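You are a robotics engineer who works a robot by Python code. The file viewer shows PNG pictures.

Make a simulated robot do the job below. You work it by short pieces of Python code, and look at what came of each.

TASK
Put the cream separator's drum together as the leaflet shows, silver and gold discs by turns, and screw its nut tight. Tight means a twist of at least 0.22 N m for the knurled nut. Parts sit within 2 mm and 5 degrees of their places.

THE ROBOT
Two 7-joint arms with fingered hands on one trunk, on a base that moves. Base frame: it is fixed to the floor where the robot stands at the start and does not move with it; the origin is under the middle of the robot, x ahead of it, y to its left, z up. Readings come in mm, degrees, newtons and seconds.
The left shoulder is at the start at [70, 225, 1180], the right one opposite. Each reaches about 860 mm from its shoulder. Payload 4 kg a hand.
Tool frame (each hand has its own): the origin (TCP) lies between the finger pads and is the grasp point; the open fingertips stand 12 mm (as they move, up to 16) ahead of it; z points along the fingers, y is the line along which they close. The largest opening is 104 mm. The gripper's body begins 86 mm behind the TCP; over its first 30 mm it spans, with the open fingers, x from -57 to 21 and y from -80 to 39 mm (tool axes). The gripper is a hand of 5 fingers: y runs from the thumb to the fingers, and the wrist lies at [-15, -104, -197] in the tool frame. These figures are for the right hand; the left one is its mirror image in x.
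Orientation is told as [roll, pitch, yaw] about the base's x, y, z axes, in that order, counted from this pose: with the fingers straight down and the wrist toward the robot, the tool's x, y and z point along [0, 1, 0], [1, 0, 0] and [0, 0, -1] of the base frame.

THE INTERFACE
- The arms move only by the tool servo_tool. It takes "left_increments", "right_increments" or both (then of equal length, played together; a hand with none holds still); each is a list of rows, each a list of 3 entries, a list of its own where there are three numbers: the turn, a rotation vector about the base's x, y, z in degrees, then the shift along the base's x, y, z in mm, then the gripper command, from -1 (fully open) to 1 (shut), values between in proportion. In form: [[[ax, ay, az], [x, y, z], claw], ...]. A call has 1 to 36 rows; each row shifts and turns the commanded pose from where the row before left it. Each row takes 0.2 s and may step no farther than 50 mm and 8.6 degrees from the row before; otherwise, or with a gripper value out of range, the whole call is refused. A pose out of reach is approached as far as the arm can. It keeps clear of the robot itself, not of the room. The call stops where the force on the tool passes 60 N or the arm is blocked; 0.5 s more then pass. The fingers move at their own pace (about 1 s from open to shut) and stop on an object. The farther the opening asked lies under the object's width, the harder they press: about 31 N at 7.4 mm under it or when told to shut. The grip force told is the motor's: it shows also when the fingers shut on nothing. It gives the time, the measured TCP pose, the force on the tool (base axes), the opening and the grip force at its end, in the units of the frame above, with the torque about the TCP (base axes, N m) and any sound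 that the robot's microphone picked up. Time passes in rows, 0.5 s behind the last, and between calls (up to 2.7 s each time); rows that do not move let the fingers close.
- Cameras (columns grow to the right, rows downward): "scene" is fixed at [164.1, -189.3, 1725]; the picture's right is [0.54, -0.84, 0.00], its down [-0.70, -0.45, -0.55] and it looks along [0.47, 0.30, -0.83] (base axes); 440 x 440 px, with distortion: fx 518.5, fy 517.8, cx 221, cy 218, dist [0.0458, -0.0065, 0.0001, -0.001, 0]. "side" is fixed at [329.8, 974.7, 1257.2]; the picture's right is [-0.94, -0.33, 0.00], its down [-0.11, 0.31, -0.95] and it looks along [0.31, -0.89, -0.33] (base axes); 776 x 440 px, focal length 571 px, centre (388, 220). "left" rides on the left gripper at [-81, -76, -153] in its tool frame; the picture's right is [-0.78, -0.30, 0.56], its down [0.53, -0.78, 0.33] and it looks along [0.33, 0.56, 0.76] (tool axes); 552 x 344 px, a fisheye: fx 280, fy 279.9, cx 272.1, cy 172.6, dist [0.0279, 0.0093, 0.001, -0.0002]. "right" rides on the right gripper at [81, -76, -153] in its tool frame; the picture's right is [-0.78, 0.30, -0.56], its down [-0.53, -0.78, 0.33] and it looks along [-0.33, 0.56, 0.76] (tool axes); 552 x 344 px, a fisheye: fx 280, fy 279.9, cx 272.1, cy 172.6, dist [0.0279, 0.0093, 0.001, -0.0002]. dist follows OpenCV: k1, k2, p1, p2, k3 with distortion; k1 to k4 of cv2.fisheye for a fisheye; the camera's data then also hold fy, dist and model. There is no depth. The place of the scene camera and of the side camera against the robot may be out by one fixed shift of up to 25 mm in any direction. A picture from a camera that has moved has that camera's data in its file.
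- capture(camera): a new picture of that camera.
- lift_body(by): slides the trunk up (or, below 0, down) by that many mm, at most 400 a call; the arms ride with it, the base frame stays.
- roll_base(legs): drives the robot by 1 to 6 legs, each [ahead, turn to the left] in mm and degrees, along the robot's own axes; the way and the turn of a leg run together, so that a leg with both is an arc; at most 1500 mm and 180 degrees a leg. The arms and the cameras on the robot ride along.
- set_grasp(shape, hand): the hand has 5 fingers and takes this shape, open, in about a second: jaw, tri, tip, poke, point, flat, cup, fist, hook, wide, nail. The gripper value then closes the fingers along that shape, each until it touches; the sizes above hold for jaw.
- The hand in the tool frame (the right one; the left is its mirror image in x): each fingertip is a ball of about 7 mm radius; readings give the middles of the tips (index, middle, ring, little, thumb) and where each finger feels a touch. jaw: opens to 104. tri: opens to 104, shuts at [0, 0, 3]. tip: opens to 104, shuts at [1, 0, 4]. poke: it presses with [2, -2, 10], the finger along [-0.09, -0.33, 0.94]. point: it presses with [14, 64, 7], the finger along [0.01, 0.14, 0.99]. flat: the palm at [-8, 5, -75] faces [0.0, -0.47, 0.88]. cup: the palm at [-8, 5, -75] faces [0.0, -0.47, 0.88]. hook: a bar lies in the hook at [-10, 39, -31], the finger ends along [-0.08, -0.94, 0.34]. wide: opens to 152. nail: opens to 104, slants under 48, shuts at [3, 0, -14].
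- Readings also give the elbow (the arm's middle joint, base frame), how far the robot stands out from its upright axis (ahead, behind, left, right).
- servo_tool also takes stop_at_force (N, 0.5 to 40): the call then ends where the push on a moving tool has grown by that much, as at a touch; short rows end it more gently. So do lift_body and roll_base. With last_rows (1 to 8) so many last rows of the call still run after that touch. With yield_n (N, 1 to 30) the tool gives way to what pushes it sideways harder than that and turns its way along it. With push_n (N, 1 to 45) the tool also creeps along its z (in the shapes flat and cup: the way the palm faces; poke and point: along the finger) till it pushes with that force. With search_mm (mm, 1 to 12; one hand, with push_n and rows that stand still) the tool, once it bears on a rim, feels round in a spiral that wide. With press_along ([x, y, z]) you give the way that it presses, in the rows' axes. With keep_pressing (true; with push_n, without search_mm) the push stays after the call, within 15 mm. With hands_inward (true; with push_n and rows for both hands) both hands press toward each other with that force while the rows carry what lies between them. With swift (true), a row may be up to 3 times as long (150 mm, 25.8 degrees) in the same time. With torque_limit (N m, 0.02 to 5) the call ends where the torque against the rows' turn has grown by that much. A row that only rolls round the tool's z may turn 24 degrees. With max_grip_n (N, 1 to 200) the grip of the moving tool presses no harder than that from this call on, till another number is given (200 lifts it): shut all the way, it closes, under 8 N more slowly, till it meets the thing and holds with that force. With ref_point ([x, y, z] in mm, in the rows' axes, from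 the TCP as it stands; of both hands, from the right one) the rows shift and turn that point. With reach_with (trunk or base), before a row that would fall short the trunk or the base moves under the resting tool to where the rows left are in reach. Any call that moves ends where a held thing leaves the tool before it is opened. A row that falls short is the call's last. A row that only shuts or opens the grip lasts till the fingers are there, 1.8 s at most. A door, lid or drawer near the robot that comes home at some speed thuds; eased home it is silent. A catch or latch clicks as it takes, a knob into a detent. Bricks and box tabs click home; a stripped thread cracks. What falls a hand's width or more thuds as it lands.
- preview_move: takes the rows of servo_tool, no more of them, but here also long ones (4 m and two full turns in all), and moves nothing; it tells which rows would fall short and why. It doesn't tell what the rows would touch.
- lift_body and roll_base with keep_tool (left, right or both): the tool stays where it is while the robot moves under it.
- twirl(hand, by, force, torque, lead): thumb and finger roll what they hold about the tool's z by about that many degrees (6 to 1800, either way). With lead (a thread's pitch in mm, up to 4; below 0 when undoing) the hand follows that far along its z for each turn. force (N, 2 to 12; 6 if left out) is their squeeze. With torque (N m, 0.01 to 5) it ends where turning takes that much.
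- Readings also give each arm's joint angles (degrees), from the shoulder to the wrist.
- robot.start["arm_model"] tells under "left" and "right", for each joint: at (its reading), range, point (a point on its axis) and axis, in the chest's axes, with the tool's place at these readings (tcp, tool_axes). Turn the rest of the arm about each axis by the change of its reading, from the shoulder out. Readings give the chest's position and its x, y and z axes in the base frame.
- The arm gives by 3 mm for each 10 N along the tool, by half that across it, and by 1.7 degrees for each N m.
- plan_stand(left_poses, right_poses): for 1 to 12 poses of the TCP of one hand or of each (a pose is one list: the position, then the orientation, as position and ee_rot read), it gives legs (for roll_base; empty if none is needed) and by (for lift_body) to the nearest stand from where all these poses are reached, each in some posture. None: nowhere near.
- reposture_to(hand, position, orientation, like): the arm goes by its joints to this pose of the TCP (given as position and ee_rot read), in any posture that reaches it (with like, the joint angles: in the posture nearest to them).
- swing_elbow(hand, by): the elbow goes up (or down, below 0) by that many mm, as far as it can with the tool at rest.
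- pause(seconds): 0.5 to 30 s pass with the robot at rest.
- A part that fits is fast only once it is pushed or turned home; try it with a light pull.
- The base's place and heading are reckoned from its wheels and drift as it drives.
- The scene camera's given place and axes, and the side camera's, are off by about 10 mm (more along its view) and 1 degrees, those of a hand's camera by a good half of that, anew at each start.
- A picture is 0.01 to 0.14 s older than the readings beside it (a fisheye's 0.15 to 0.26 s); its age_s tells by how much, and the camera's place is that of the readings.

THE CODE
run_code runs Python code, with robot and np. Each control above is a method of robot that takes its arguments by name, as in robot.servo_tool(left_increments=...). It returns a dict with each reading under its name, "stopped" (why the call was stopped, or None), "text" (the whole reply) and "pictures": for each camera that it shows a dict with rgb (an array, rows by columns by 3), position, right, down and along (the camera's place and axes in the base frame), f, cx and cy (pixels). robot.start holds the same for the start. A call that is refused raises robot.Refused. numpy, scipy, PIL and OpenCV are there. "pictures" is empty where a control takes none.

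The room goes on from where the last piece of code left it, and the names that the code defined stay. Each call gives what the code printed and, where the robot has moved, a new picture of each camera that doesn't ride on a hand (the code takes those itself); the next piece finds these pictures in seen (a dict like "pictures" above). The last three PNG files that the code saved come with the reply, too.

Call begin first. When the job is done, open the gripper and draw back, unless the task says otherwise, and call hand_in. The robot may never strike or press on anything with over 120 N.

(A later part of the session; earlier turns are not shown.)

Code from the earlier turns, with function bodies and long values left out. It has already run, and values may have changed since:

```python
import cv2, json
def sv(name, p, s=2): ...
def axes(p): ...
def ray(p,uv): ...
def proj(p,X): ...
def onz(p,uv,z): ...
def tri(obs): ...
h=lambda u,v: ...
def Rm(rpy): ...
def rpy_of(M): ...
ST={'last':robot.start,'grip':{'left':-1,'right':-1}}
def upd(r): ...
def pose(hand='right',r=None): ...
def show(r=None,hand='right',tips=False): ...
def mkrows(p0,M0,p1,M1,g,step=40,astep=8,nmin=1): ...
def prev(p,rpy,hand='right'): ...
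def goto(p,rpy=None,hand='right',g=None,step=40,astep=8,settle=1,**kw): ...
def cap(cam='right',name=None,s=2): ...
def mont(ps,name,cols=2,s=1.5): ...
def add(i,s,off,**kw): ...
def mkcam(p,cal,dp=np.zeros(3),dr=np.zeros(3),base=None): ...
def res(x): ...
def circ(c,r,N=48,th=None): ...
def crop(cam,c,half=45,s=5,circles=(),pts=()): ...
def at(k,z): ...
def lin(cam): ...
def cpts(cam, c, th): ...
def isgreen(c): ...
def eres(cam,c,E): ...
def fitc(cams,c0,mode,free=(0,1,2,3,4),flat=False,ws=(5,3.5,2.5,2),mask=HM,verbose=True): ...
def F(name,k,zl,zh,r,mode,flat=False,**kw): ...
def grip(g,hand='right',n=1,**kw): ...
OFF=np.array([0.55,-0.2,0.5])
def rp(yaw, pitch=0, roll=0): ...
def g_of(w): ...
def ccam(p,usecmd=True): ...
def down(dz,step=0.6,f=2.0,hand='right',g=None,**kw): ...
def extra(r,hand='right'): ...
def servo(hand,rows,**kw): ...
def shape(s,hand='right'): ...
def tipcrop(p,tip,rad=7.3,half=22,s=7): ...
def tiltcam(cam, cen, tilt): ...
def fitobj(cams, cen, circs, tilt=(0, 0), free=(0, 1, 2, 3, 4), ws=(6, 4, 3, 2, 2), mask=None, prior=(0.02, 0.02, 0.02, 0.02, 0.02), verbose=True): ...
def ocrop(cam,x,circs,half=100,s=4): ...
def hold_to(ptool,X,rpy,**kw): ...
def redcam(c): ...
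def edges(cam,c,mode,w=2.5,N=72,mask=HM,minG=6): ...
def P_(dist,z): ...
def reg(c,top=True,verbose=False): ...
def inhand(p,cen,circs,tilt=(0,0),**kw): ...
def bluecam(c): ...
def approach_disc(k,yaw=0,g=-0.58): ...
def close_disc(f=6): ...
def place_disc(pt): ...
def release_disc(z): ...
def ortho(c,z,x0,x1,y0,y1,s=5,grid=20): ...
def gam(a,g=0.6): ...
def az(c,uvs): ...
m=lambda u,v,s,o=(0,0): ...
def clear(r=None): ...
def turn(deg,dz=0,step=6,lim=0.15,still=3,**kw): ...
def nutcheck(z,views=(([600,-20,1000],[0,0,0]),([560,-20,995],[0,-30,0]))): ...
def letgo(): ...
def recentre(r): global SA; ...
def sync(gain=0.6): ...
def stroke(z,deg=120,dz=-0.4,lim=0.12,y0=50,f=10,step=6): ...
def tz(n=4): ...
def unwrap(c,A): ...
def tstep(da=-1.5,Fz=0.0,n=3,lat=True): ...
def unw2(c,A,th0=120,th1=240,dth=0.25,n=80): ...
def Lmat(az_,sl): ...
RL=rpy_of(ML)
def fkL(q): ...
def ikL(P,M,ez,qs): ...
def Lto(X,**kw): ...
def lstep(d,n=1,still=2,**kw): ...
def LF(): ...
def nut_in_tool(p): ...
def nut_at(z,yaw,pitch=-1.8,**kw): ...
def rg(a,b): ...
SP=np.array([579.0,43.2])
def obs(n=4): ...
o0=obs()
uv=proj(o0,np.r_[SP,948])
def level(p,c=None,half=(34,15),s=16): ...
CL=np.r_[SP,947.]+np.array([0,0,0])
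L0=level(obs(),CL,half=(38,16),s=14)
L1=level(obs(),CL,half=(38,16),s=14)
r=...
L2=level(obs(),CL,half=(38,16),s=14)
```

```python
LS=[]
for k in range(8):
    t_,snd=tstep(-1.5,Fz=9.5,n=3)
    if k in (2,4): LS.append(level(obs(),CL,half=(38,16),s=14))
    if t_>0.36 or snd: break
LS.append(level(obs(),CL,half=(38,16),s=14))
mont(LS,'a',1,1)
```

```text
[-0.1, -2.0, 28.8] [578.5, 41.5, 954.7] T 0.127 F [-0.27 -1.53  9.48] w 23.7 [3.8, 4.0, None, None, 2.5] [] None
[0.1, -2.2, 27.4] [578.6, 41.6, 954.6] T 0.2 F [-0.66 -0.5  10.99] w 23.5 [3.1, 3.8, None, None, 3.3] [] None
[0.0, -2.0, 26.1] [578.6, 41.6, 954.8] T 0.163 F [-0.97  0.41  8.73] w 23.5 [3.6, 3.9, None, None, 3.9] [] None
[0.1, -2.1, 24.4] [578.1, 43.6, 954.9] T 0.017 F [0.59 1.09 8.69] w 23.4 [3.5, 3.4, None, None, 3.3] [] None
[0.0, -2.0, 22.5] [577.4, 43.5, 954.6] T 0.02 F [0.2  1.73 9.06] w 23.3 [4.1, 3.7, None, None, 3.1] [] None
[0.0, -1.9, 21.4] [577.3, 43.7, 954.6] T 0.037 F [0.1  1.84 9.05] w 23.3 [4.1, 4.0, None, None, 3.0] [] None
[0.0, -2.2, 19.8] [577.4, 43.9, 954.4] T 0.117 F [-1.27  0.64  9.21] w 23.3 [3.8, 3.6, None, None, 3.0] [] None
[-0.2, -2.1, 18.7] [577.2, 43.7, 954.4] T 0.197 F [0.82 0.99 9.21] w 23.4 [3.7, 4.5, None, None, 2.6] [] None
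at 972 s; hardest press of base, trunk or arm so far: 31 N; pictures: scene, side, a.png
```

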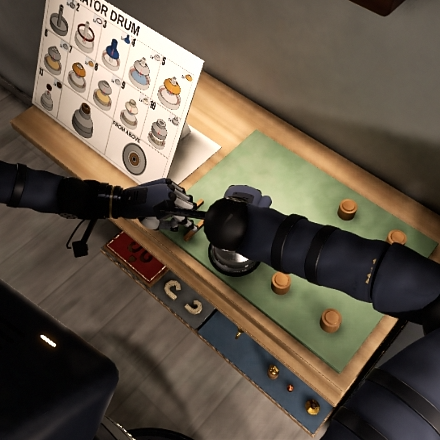

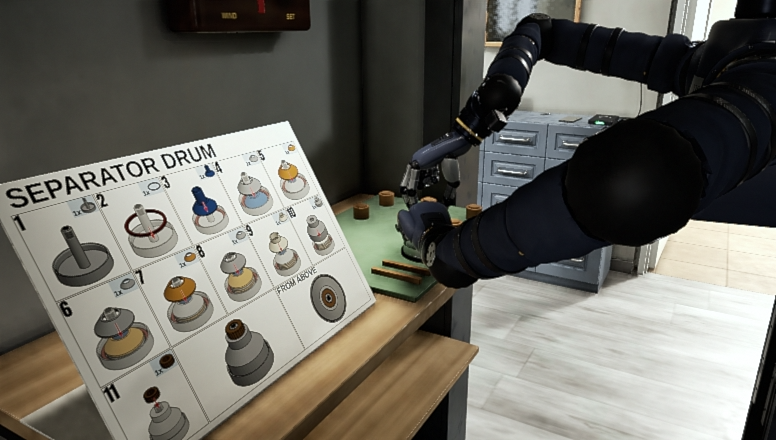

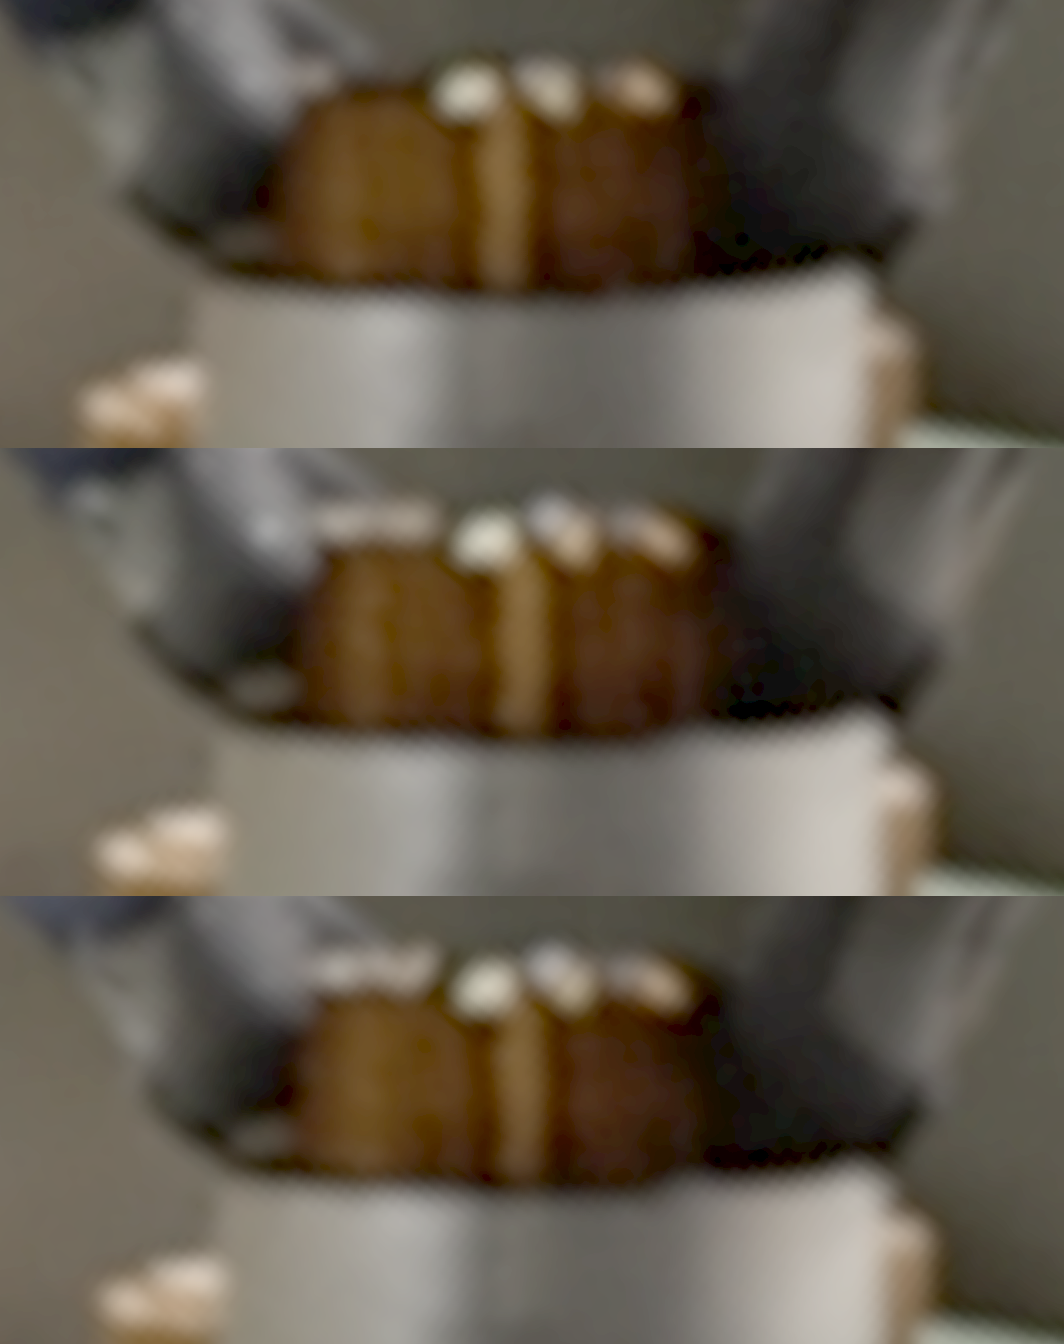

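```python
r=servo('right',[[[0,0,0.75],[0,0,1.0],1.0]]*4+[[[0,0,0],[0,0,0],1.0]]*2); show(r,tips=True)
r=grip(1,n=3,max_grip_n=200); show(r,tips=True)
REFP=obs()
def lev(p,half=(36,9),s=12):
    q=dict(REFP); q['rgb']=p['rgb']; return level(q,CL+[0,0,1.5],half=half,s=s)
LS=[lev(REFP)]
for k in range(9):
    t_,snd=tstep(-1.5,Fz=2.0,n=2)
    r=ST['last']; print('     gf',r['right_gripper_force'],[r['right_fingertips'][i] for i in (0,1,4)],[r.get('right_touch',[None]*5)[i] for i in (0,1,4)])
    LS.append(lev(obs(2)))
    if t_>0.36 or snd or r['right_position'][2]>959: break
mont(LS,'a',2,1)
```

```text
t 972.8 stop None pos [577.7, 43.2, 954.8] rot [0.0, -1.9, 21.2] F [-0.5, -0.2, 4.6] T [-0.01, -0.07, 0.14] w 23.3 gf 24.1
   right_mean force [-0.93, 0.19, 4.56]
   right_fingertips [[9.7, 19.2, 3.4], [-8.1, 20.3, 3.7], [-24.6, -4.4, -64.9], [-37.1, -4.9, -71.0], [1.8, -22.9, 2.9]]
   right_touch [[8.0, 15.1, 3.4], [-7.4, 15.8, 3.6], None, None, [0.6, -17.6, 3.4]]
   right_joint angles [101.6, 17.8, -107.5, 109.1, -124.4, 63.1, -96.8]
   right_elbow [452.9, -307.2, 1233.2]
   right joints allow a turn about the tool's z of [320.0, -40.0]
t 973.5 stop None pos [577.4, 44.0, 954.7] rot [0.0, -1.9, 21.2] F [-1.9, 1.8, 4.4] T [0.03, -0.06, 0.16] w 22.8 gf 31.1
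   right_mean force [-0.39, 1.24, 4.03]
   right_fingertips [[8.8, 17.8, 4.2], [-9.5, 19.4, 4.6], [-24.6, -4.4, -64.9], [-37.1, -4.9, -71.0], [2.8, -21.6, 2.5]]
   right_touch [[8.2, 15.1, 2.4], [-9.0, 16.2, 3.9], None, None, [2.0, -16.7, 3.0]]
   right_joint angles [101.6, 17.8, -107.5, 109.1, -124.4, 63.0, -96.9]
   right_elbow [452.9, -307.2, 1233.2]
   right joints allow a turn about the tool's z of [320.0, -40.0]
[0.0, -2.1, 20.1] [578.2, 43.7, 955.2] T 0.08 F [-0.34  1.62  2.56] w 22.8 [4.0, 4.5, None, None, 1.8] [] None
     gf 30.9 [[8.1, 18.3, 3.7], [-6.4, 20.1, 4.1], [1.6, -22.1, 2.9]] [[7.6, 15.0, 4.3], [-6.2, 15.6, 3.8], [1.5, -16.8, 3.8]]
[-0.2, -1.8, 18.4] [578.4, 43.2, 955.2] T 0.05 F [-0.45  0.39  3.01] w 22.1 [4.1, 3.6, None, None, 3.5] [] None
     gf 30.9 [[9.7, 18.1, 4.1], [-6.5, 19.9, 3.9], [0.6, -22.0, 3.7]] [[7.7, 14.4, 3.7], [-5.2, 17.3, 3.6], [0.7, -17.2, 3.0]]
[-0.1, -2.1, 16.8] [578.2, 43.5, 955.3] T 0.08 F [-0.56  0.43  1.14] w 22.1 [2.8, 3.5, None, None, 2.3] [] None
     gf 30.7 [[9.7, 18.1, 4.1], [-6.5, 19.9, 3.9], [0.6, -22.0, 3.7]] [[8.2, 14.0, 4.2], [-7.1, 16.9, 4.0], [0.3, -17.2, 2.7]]
[-0.3, -1.8, 15.5] [577.9, 43.9, 955.4] T 0.19 F [-0.34  2.55  2.37] w 22.0 [3.8, 3.6, None, None, 2.0] [] None
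     gf 31.3 [[8.9, 18.0, 4.3], [-7.9, 20.4, 4.3], [0.2, -21.7, 2.9]] [[7.6, 14.7, 4.3], [-7.4, 17.3, 3.7], [0.3, -17.1, 3.0]]
[-0.1, -1.6, 13.8] [578.0, 44.2, 955.3] T 0.235 F [-0.4   1.37  2.73] w 22.0 [3.5, 4.1, None, None, 2.9] [] None
     gf 30.8 [[9.9, 17.4, 4.5], [-7.9, 20.4, 4.3], [0.2, -21.7, 2.9]] [[8.2, 14.1, 4.6], [-8.7, 17.0, 4.0], [0.4, -16.5, 3.4]]
[-0.2, -1.9, 12.6] [578.1, 43.5, 955.4] T 0.215 F [-0.38  0.36  0.78] w 22.2 [3.8, 3.7, None, None, 2.6] [] None
     gf 30.6 [[9.9, 17.4, 4.5], [-7.9, 20.4, 4.3], [0.1, -22.3, 2.8]] [[7.4, 14.5, 4.3], [-7.8, 17.5, 4.0], [0.2, -17.4, 3.0]]
[0.2, -2.0, 11.1] [578.1, 43.8, 955.2] T 0.235 F [0.11 0.03 2.52] w 22.2 [3.9, 4.1, None, None, 2.4] [] None
     gf 31.3 [[9.9, 17.4, 4.5], [-7.9, 20.4, 4.3], [-0.6, -21.6, 3.6]] [[8.3, 14.6, 4.5], [-8.1, 17.1, 4.5], [0.0, -16.4, 2.9]]
[0.2, -1.6, 9.7] [578.3, 43.6, 955.3] T 0.25 F [ 0.18 -0.58  0.69] w 22.3 [3.8, 3.5, None, None, 3.0] [] None
     gf 31.1 [[9.9, 17.4, 4.5], [-7.9, 20.4, 4.3], [1.9, -21.8, 3.0]] [[7.3, 13.7, 4.1], [-8.2, 17.4, 4.8], [1.1, -17.0, 3.8]]
[0.1, -2.0, 8.2] [578.2, 44.0, 955.2] T 0.225 F [ 0.04 -0.11  2.43] w 22.3 [3.9, 4.1, None, None, 3.6] [] None
     gf 31.3 [[9.9, 17.4, 4.5], [-7.9, 20.4, 4.3], [1.7, -22.1, 3.2]] [[7.9, 14.3, 3.5], [-8.8, 16.9, 3.7], [1.2, -17.4, 3.6]]
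at 989 s; hardest press of base, trunk or arm so far: 31 N; pictures: scene, side, a.png
```

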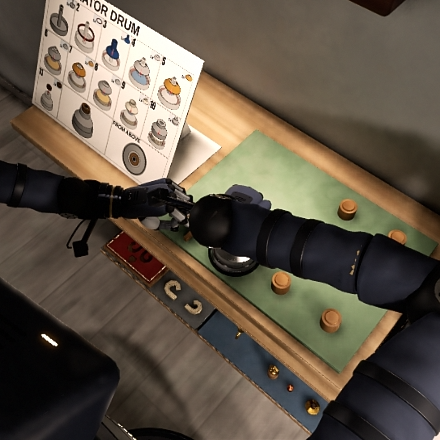

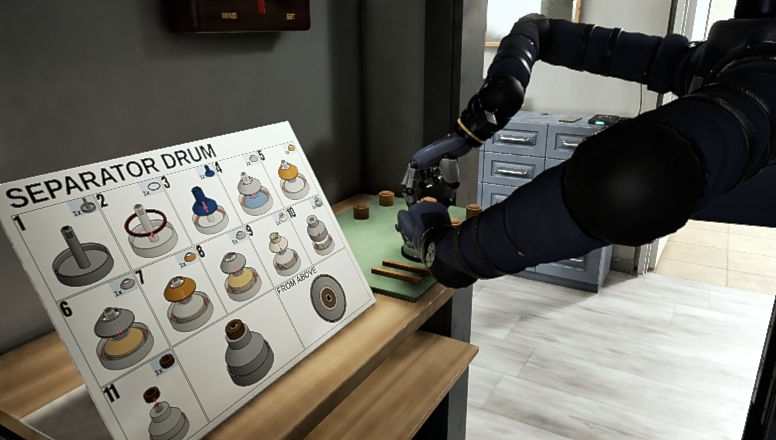

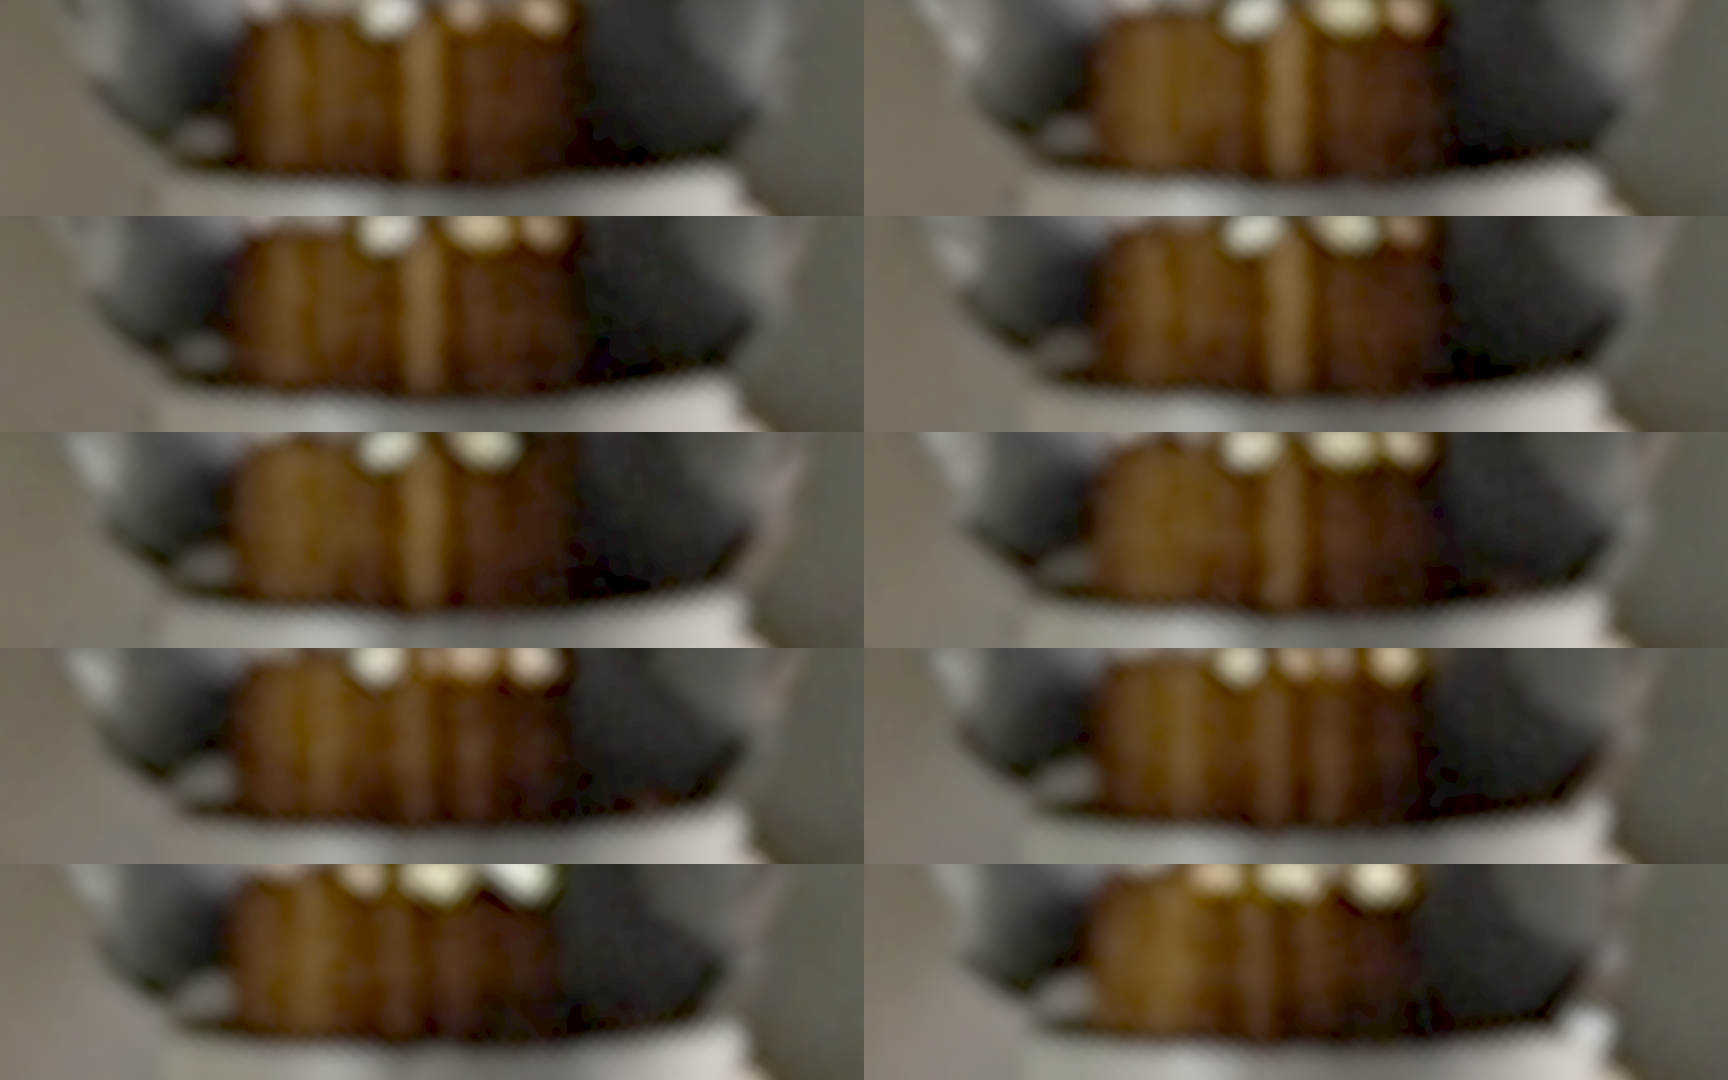

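```python
LS=[lev(obs(2))]
for k in range(11):
    t_,snd=tstep(-1.5,Fz=2.0,n=3)
    LS.append(lev(obs(2)))
    if t_>0.35 or snd or ST['last']['right_position'][2]>959: break
mont(LS,'a',2,1)
```

```text
[-0.2, -1.8, 6.5] [578.1, 44.1, 955.2] T 0.237 F [0.3  0.21 2.76] w 22.3 [4.0, 3.7, None, None, 2.8] [] None
[0.0, -1.9, 5.2] [578.1, 44.0, 955.1] T 0.29 F [-0.16  0.73  3.26] w 22.1 [3.9, 4.3, None, None, 2.9] [] None
[-0.2, -1.9, 3.6] [578.2, 43.8, 955.3] T 0.263 F [ 0.15 -0.23  0.56] w 22.1 [4.0, 3.9, None, None, 3.7] [] None
[-0.1, -2.0, 2.3] [578.3, 44.1, 955.2] T 0.267 F [-0.02 -0.63  2.74] w 22.1 [4.3, 3.7, None, None, 3.2] [] None
[0.2, -1.9, 0.3] [578.4, 44.1, 955.2] T 0.293 F [-0.25 -0.36  2.55] w 22.1 [3.5, 5.0, None, None, 2.9] [] None
[0.1, -1.8, -0.8] [578.3, 44.0, 955.2] T 0.243 F [0.24 0.57 2.43] w 22.1 [3.9, 3.0, None, None, 3.8] [] None
[0.1, -2.0, -2.4] [578.0, 44.0, 955.2] T 0.227 F [-0.16 -0.45  0.61] w 22.1 [3.7, 3.8, None, None, 2.4] [] None
[0.0, -2.1, -4.1] [578.4, 44.1, 955.1] T 0.203 F [-1.33 -0.23  2.38] w 22.1 [4.9, 4.6, None, None, 3.5] [] None
[0.0, -2.0, -5.7] [577.4, 44.3, 954.6] T 0.08 F [ 0.04 -0.17  2.61] w 22.6 [4.1, 2.7, None, None, 3.2] [] None
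[0.0, -2.0, -7.1] [579.1, 43.0, 954.9] T 0.087 F [-0.03  0.98  0.86] w 22.8 [3.9, 3.3, None, None, 2.9] [] None
[-0.2, -1.9, -8.6] [578.2, 45.2, 954.5] T 0.097 F [1.71 2.06 2.43] w 22.3 [3.7, 3.9, None, None, 3.0] [] None
at 1014 s; hardest press of base, trunk or arm so far: 31 N; pictures: scene, side, a.png
```

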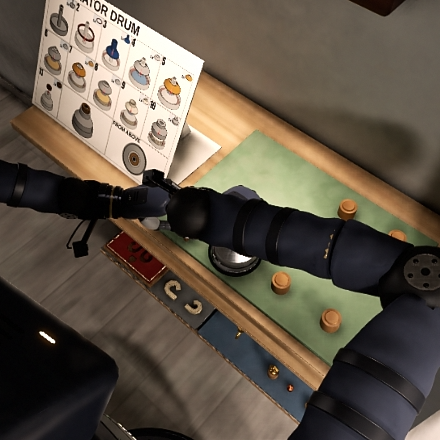

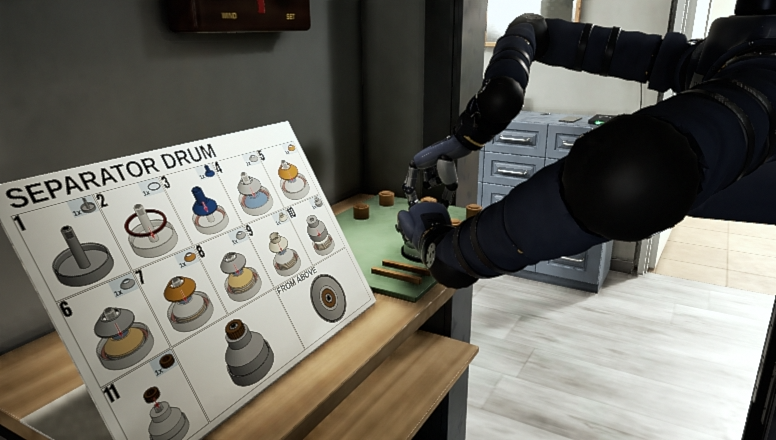

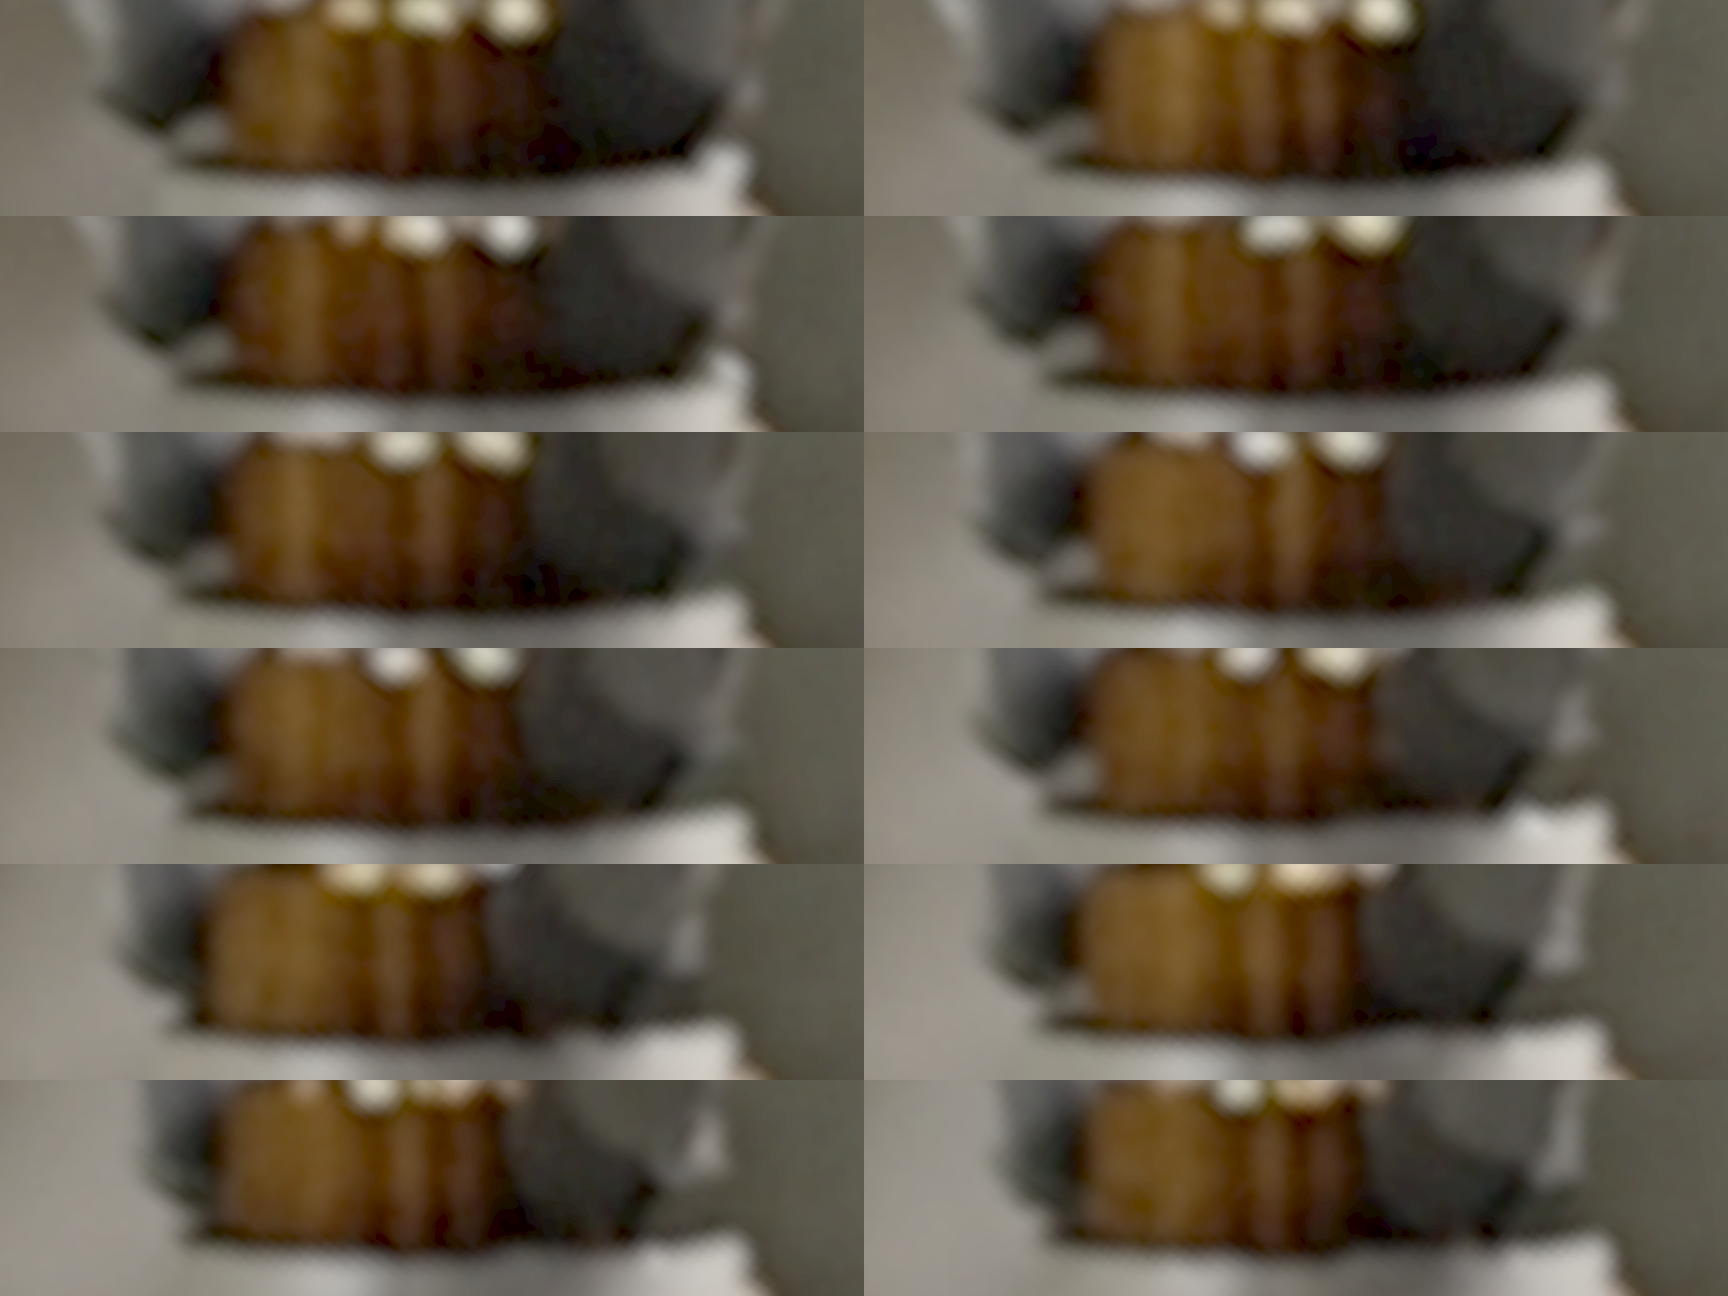

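```python
def regrip(yaw,z=955.7):
    r=servo('right',[[[0,0,1.0],[0,0,0.5],1.0]]*2+[[[0,0,0],[0,0,0],1.0]]*1)
    r=grip(0.2,n=3)
    r=goto([TC[0]-OFF[0],TC[1]-OFF[1],z-OFF[2]],[0,-1.6,yaw],settle=2); sync(); r=goto([TC[0]-OFF[0],TC[1]-OFF[1],z-OFF[2]],[0,-1.6,yaw],settle=2); show(r)
    r=grip(0.33,n=2)
    r=grip(1,n=3,max_grip_n=6); r=grip(1,n=2,max_grip_n=15); r=grip(1,n=3,max_grip_n=200); show(r); print(r.get('right_touch'),r['right_mean force'])
    return r
def tstep(da=-1.5,Fz=1.5,n=3,lat=True):
    F_=np.array(ST['last'].get('right_mean force',ST['last']['right_wrist_force']))
    d=np.array([0,0,np.clip((F_[2]-Fz)/1.7*0.35,-1.0,1.0)])
    if lat: d[:2]=np.clip(F_[:2]*0.1,-0.3,0.3)
    r=servo('right',[[[0,0,da/2],list(d/2),1.0]]*2+[[[0,0,0],[0,0,0],1.0]]*1)
    snd=[l for l in r['text'].split('\n') if 'sound' in l.lower() or 'hear' in l.lower()]
    t0=r['right_torque'][2]; t_,F_=tz(n)
    print(r['right_ee_rot'][2],r['right_position'],'T',t0,t_,'F',F_,'w',r['right_gripper_width'],[q and q[2] for q in r.get('right_touch',[])],snd,r['stopped'])
    return t_,snd
TC=np.array([578.5,43.2]); print(OFF)
r=regrip(30)
REFP=obs(); LS=[lev(REFP,half=(36,11))]
if r['right_position'][2]<958:
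  for k in range(11):
    t_,snd=tstep(-2.5,n=2)
    LS.append(lev(obs(2),half=(36,11)))
    if t_>0.35 or snd or ST['last']['right_position'][2]>959: break
mont(LS,'a',2,1)
```

```text
[ 0.55 -0.2   0.5 ]
t 1018.8 stop None pos [579.2, 43.5, 957.0] rot [0.2, -1.7, 30.1] F [-0.7, -0.3, 0.0] T [-0.02, 0.01, 0.01] w 41.2 gf 0.1
t 1022.8 stop None pos [576.6, 43.4, 954.7] rot [0.3, -1.8, 29.9] F [-2.6, 1.5, -0.6] T [-0.02, 0.05, -0.06] w 22.6 gf 30.8
[[8.7, 15.7, 3.1], [-8.5, 16.4, 2.6], None, None, [0.2, -18.0, 2.9]] [-1.85, -0.19, 0.28]
27.7 [576.5, 43.9, 954.6] T 0.02 0.06 F [-2.29  2.38  0.07] w 22.0 [3.8, 2.9, None, None, 2.7] [] None
25.3 [576.5, 43.8, 954.6] T 0.11 0.095 F [-2.48  1.19  0.14] w 21.9 [4.5, 2.9, None, None, 3.3] [] None
23.1 [578.1, 45.7, 953.9] T 0.21 0.205 F [-0.7   4.18  0.14] w 21.9 [3.5, 4.0, None, None, 2.2] [] None
20.4 [578.2, 45.9, 953.9] T 0.21 0.185 F [-0.74  3.92  0.09] w 21.9 [3.7, 3.9, None, None, 2.6] [] None
18.0 [578.0, 46.0, 953.8] T 0.22 0.22 F [0.1  2.84 0.18] w 22.3 [4.4, 3.9, None, None, 2.8] [] None
15.7 [578.1, 46.2, 953.6] T 0.25 0.23 F [-0.55  3.25  0.59] w 22.3 [3.9, 3.4, None, None, 3.0] [] None
13.0 [580.0, 44.6, 954.6] T 0.31 0.27 F [0.11 2.5  1.75] w 22.3 [4.8, 4.1, None, None, 3.7] [] None
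10.9 [580.0, 44.2, 954.6] T 0.35 0.34 F [0.74 3.45 2.15] w 21.7 [3.5, 3.5, None, None, 2.9] [] None
8.1 [580.2, 44.5, 954.6] T 0.3 0.285 F [0.84 1.14 0.94] w 21.7 [4.1, 3.6, None, None, 2.9] [] None
6.0 [580.2, 44.5, 954.6] T 0.35 0.345 F [1.09 3.12 2.69] w 21.7 [4.0, 3.7, None, None, 2.9] [] None
3.1 [578.4, 44.2, 954.2] T 0.28 0.25 F [-0.22 -0.87  0.67] w 21.3 [3.8, 2.9, None, None, 2.8] [] None
at 1042 s; hardest press of base, trunk or arm so far: 31 N; pictures: scene, side, a.png
```

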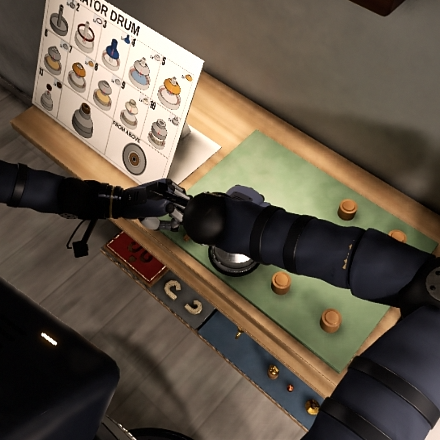

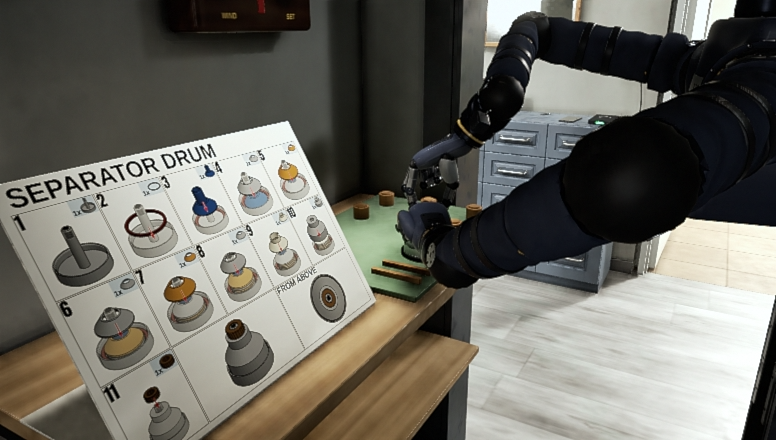

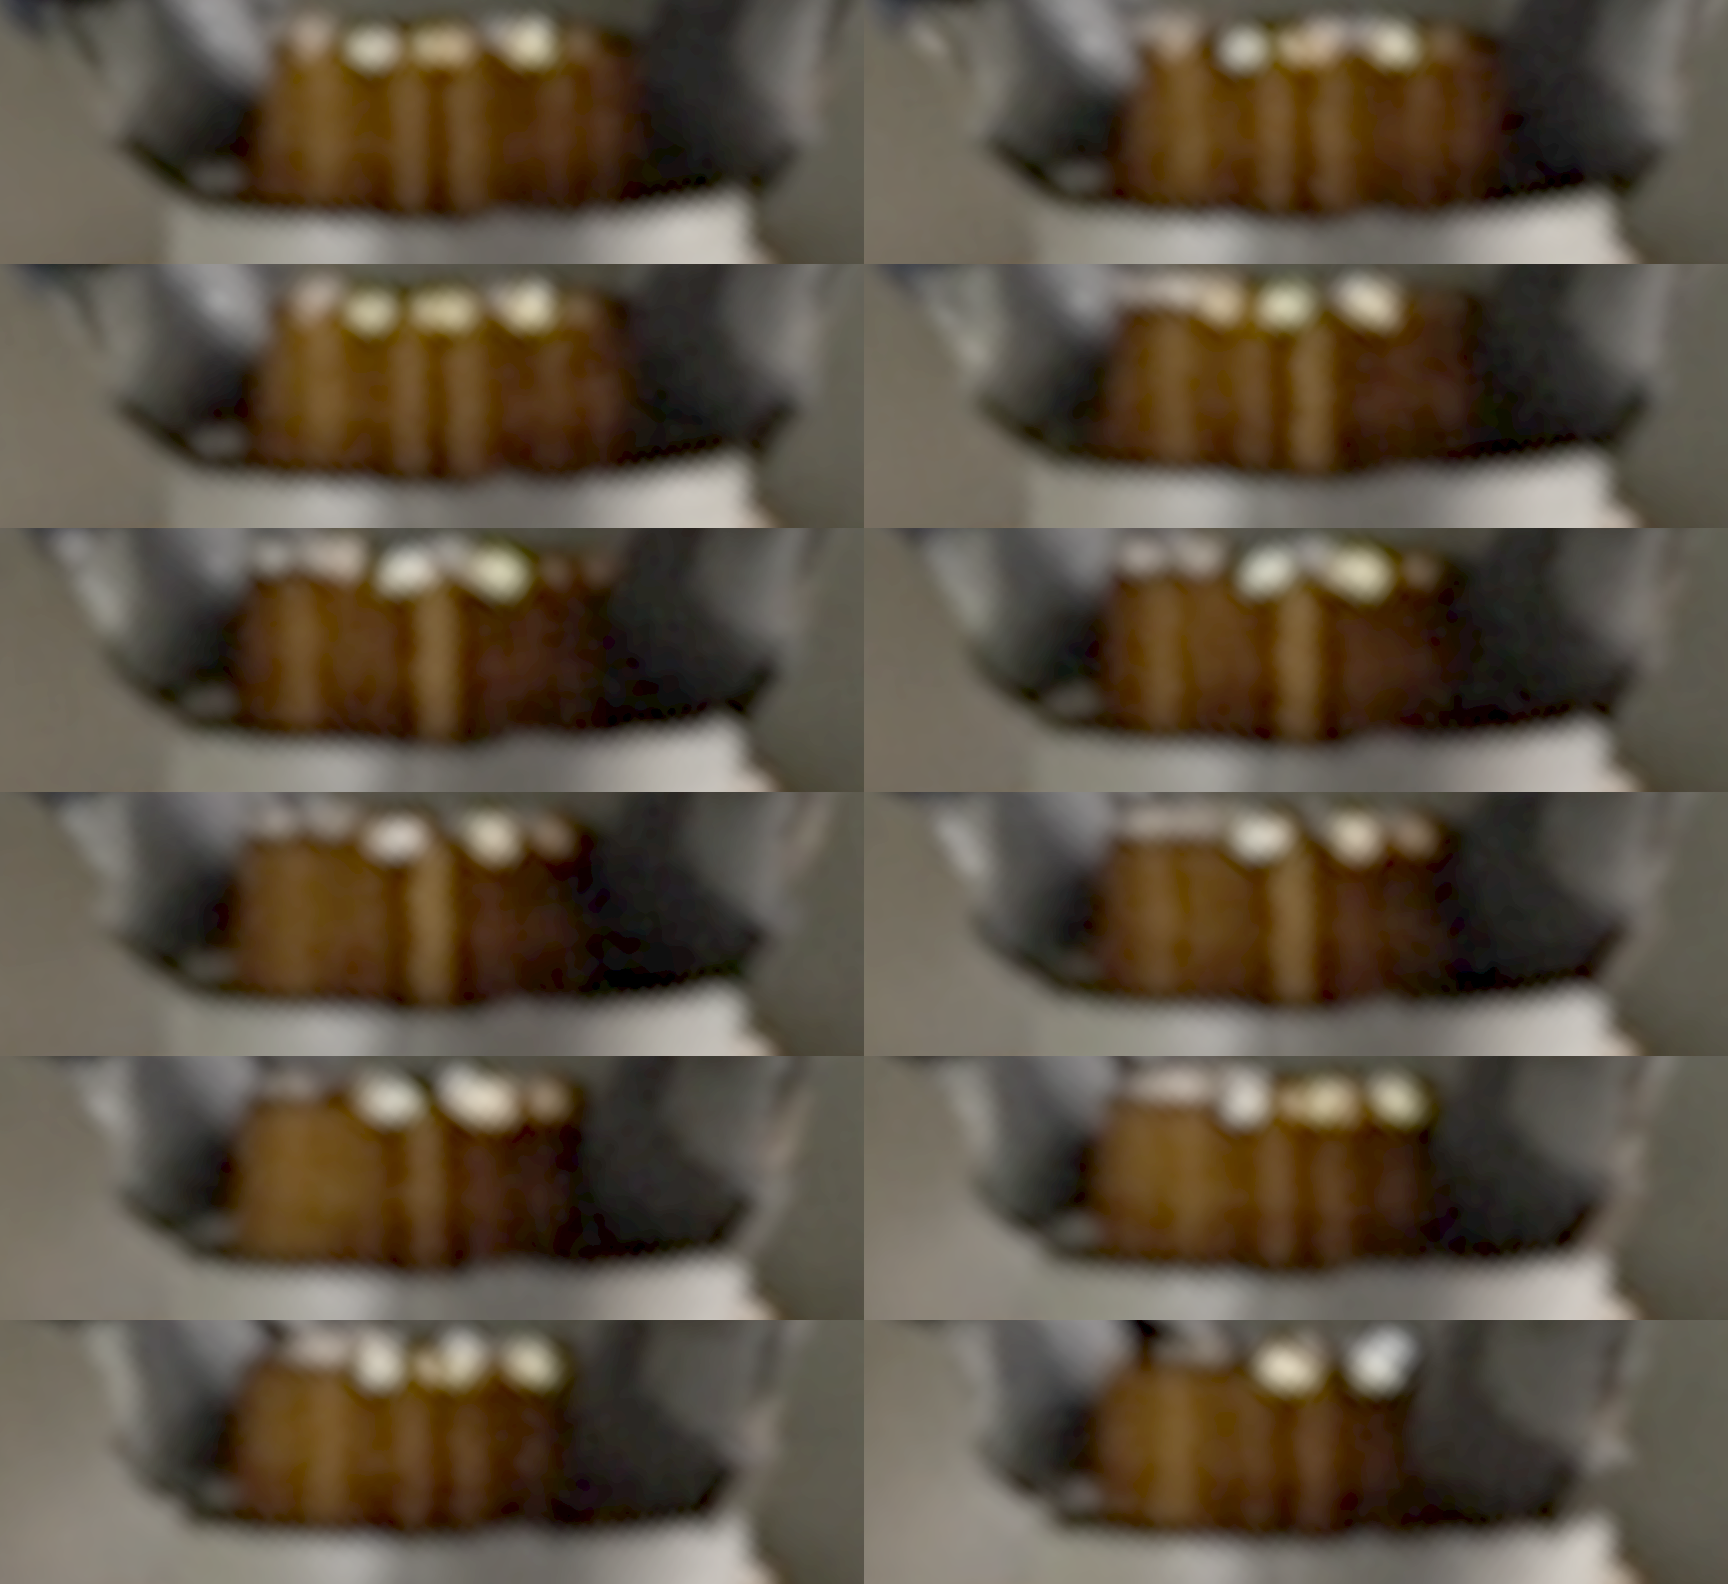

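```python
TC=np.array([578.6,43.6])
r=regrip(30,z=956.4)
REFP=obs(); LS=[lev(REFP,half=(36,11))]
if r['right_position'][2]<958.5:
  for k in range(4):
    r=servo('right',[[[0,0,0],[0,0,-0.5],1.0]]*2+[[[0,0,0],[0,0,0],1.0]]*3)
    if r['right_mean force'][2]>3: break
  for k in range(11):
    t_,snd=tstep(-2.0,Fz=4.5,n=3)
    LS.append(lev(obs(2),half=(36,11)))
    if t_>0.37 or snd or ST['last']['right_position'][2]>959: break
mont(LS,'a',2,1)
```

```text
t 1046.6 stop None pos [578.8, 44.6, 956.0] rot [0.0, -1.4, 30.0] F [0.4, 0.0, 0.5] T [-0.02, 0.0, 0.01] w 42.5 gf 0.0
t 1050.6 stop None pos [577.7, 43.0, 956.9] rot [0.0, -1.4, 30.0] F [-2.6, -2.4, -1.3] T [0.0, 0.03, 0.01] w 22.4 gf 30.6
[[8.1, 15.9, 4.1], [-7.5, 14.9, 2.5], None, None, [0.2, -16.7, 2.7]] [-2.59, -0.15, 0.03]
28.1 [577.7, 43.2, 956.4] T 0.0 0.01 F [-1.53  1.03  4.17] w 22.4 [3.8, 4.1, None, None, 2.0] [] None
26.4 [577.3, 44.4, 954.5] T 0.06 0.117 F [-1.    0.92  4.19] w 22.5 [4.4, 4.7, None, None, 2.9] [] None
24.3 [577.4, 44.8, 954.5] T 0.19 0.203 F [-1.23  1.04  4.26] w 22.7 [3.7, 2.4, None, None, 2.8] [] None
22.4 [577.4, 44.9, 954.5] T 0.27 0.287 F [-1.26  0.87  4.32] w 22.6 [4.0, 2.7, None, None, 3.0] [] None
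20.7 [577.6, 44.7, 954.5] T 0.32 0.327 F [-0.66 -0.55  4.55] w 22.6 [3.7, 2.6, None, None, 3.0] [] None
18.6 [577.9, 42.7, 954.7] T 0.31 0.317 F [-0.02 -1.48  3.12] w 22.1 [4.4, 3.1, None, None, 3.0] [] None
17.0 [578.0, 43.0, 954.5] T 0.41 0.38 F [-0.55 -0.45  4.45] w 22.6 [3.9, 2.7, None, None, 3.6] [] None
at 1070 s; hardest press of base, trunk or arm so far: 31 N; pictures: scene, side, a.png
```

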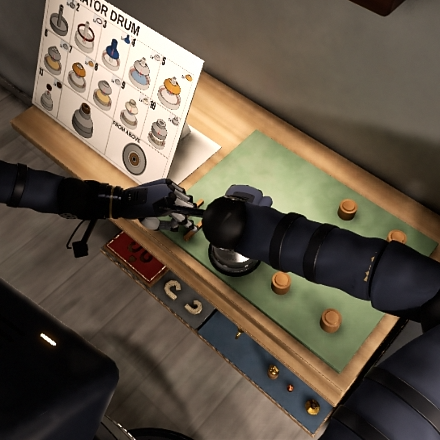

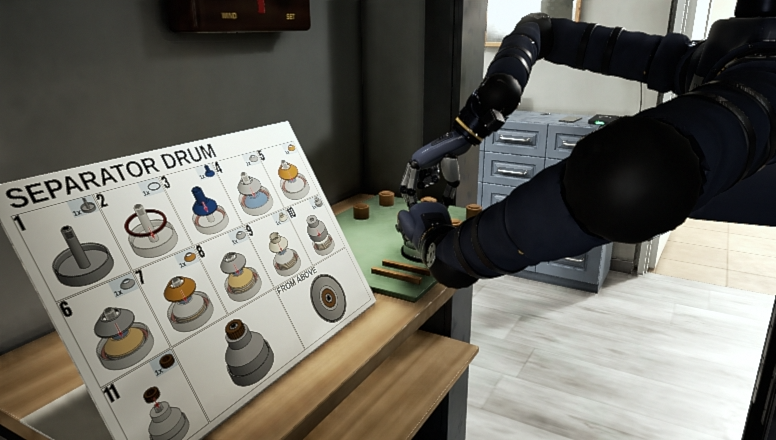

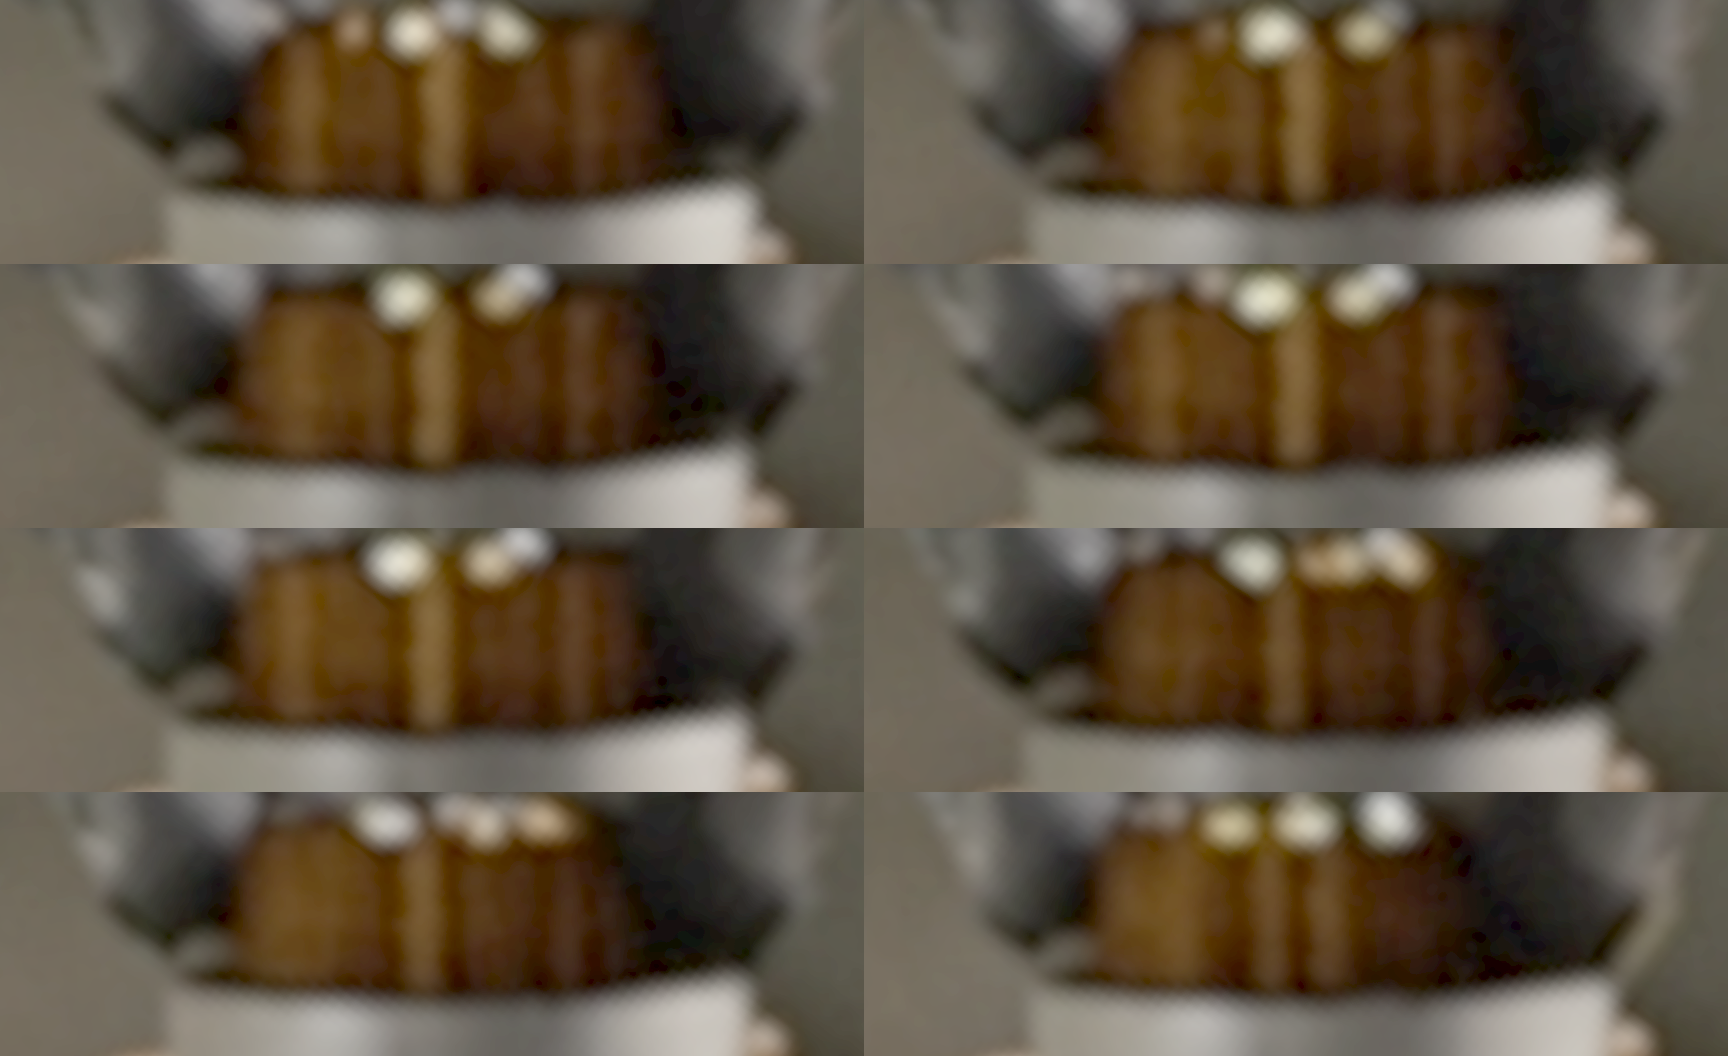

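```python
r=servo('right',[[[0,0,1.1],[0,0,0.35],1.0]]*4+[[[0,0,0],[0,0,0],1.0]]*2); print(tz(2))
r=grip(0.08,n=3); show(r)
r=servo('right',[[[0,0,0],[0,0,8],0.08]]*6+[[[0,0,0],[0,0,0],0.08]]); show(r)
oF=obs(6); sv('b',level(oF,np.r_[SP,915.],half=(62,50),s=8),1)
r=goto([570,-40,1040],[0,0,5]); show(r)
r=goto([545,135,965],RL,hand='left',step=10); show(r,hand='left')
prev([490,150,1050],RL,hand='left')
r=goto([490,150,1050],RL,hand='left',step=15); show(r,hand='left',tips=True)
print([l for l in r['text'].split('\n') if 'hardest' in l or 'leant' in l or 'reach' in l])
```

```text
(0.09, array([-0.22, -0.84,  2.83]))
t 1074.1 stop None pos [577.4, 44.3, 953.1] rot [0.0, -1.8, 20.5] F [-1.2, 0.3, 0.0] T [-0.01, -0.01, 0.02] w 47.4 gf 0.1
t 1075.9 stop None pos [577.7, 43.8, 1002.4] rot [0.0, -1.7, 20.5] F [0.2, -0.4, 0.4] T [-0.02, -0.03, -0.01] w 47.1 gf 0.0
t 1077.1 stop None pos [570.8, -41.2, 1040.3] rot [0.0, 0.0, 5.1] F [0.1, -0.1, 0.3] T [-0.03, -0.01, -0.04] w 47.1 gf 0.1
t 1078.9 stop None pos [544.5, 134.4, 966.7] rot [0.1, -45.3, -60.2] F [-0.9, 0.1, 1.2] T [0.09, 0.0, -0.01] w 0.2 gf 0.0
[490, 150, 1050] [  0. -45. -60.] every row is in reach
left fingertips at the last pose, as now bent (base frame): [[488.0, 148.0, 1046.0], [480.0, 186.0, 1079.0], [490.0, 201.0, 1083.0], [497.0, 213.0, 1086.0], [469.0, 175.0, 1076.0]]
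t 1080.7 stop None pos [489.2, 151.5, 1050.8] rot [0.0, -45.1, -60.0] F [1.3, -0.2, 0.8] T [0.0, 0.01, 0.01] w 0.2 gf 0.0
   left_fingertips [[-2.9, 0.6, 3.2], [8.8, -4.5, -47.1], [24.5, -6.9, -54.5], [36.6, -8.6, -62.2], [-5.4, -2.9, -41.3]]
   left_joint angles [123.6, 86.1, -138.2, 133.8, 9.1, 12.8, 70.0]
   left_elbow [175.5, 553.4, 1182.0]
   left joints allow a turn about the tool's z of [220.0, -10.0]
['hardest press of base, trunk or arm so far: 31 N']
at 1081 s; hardest press of base, trunk or arm so far: 31 N; pictures: scene, side, b.png
```

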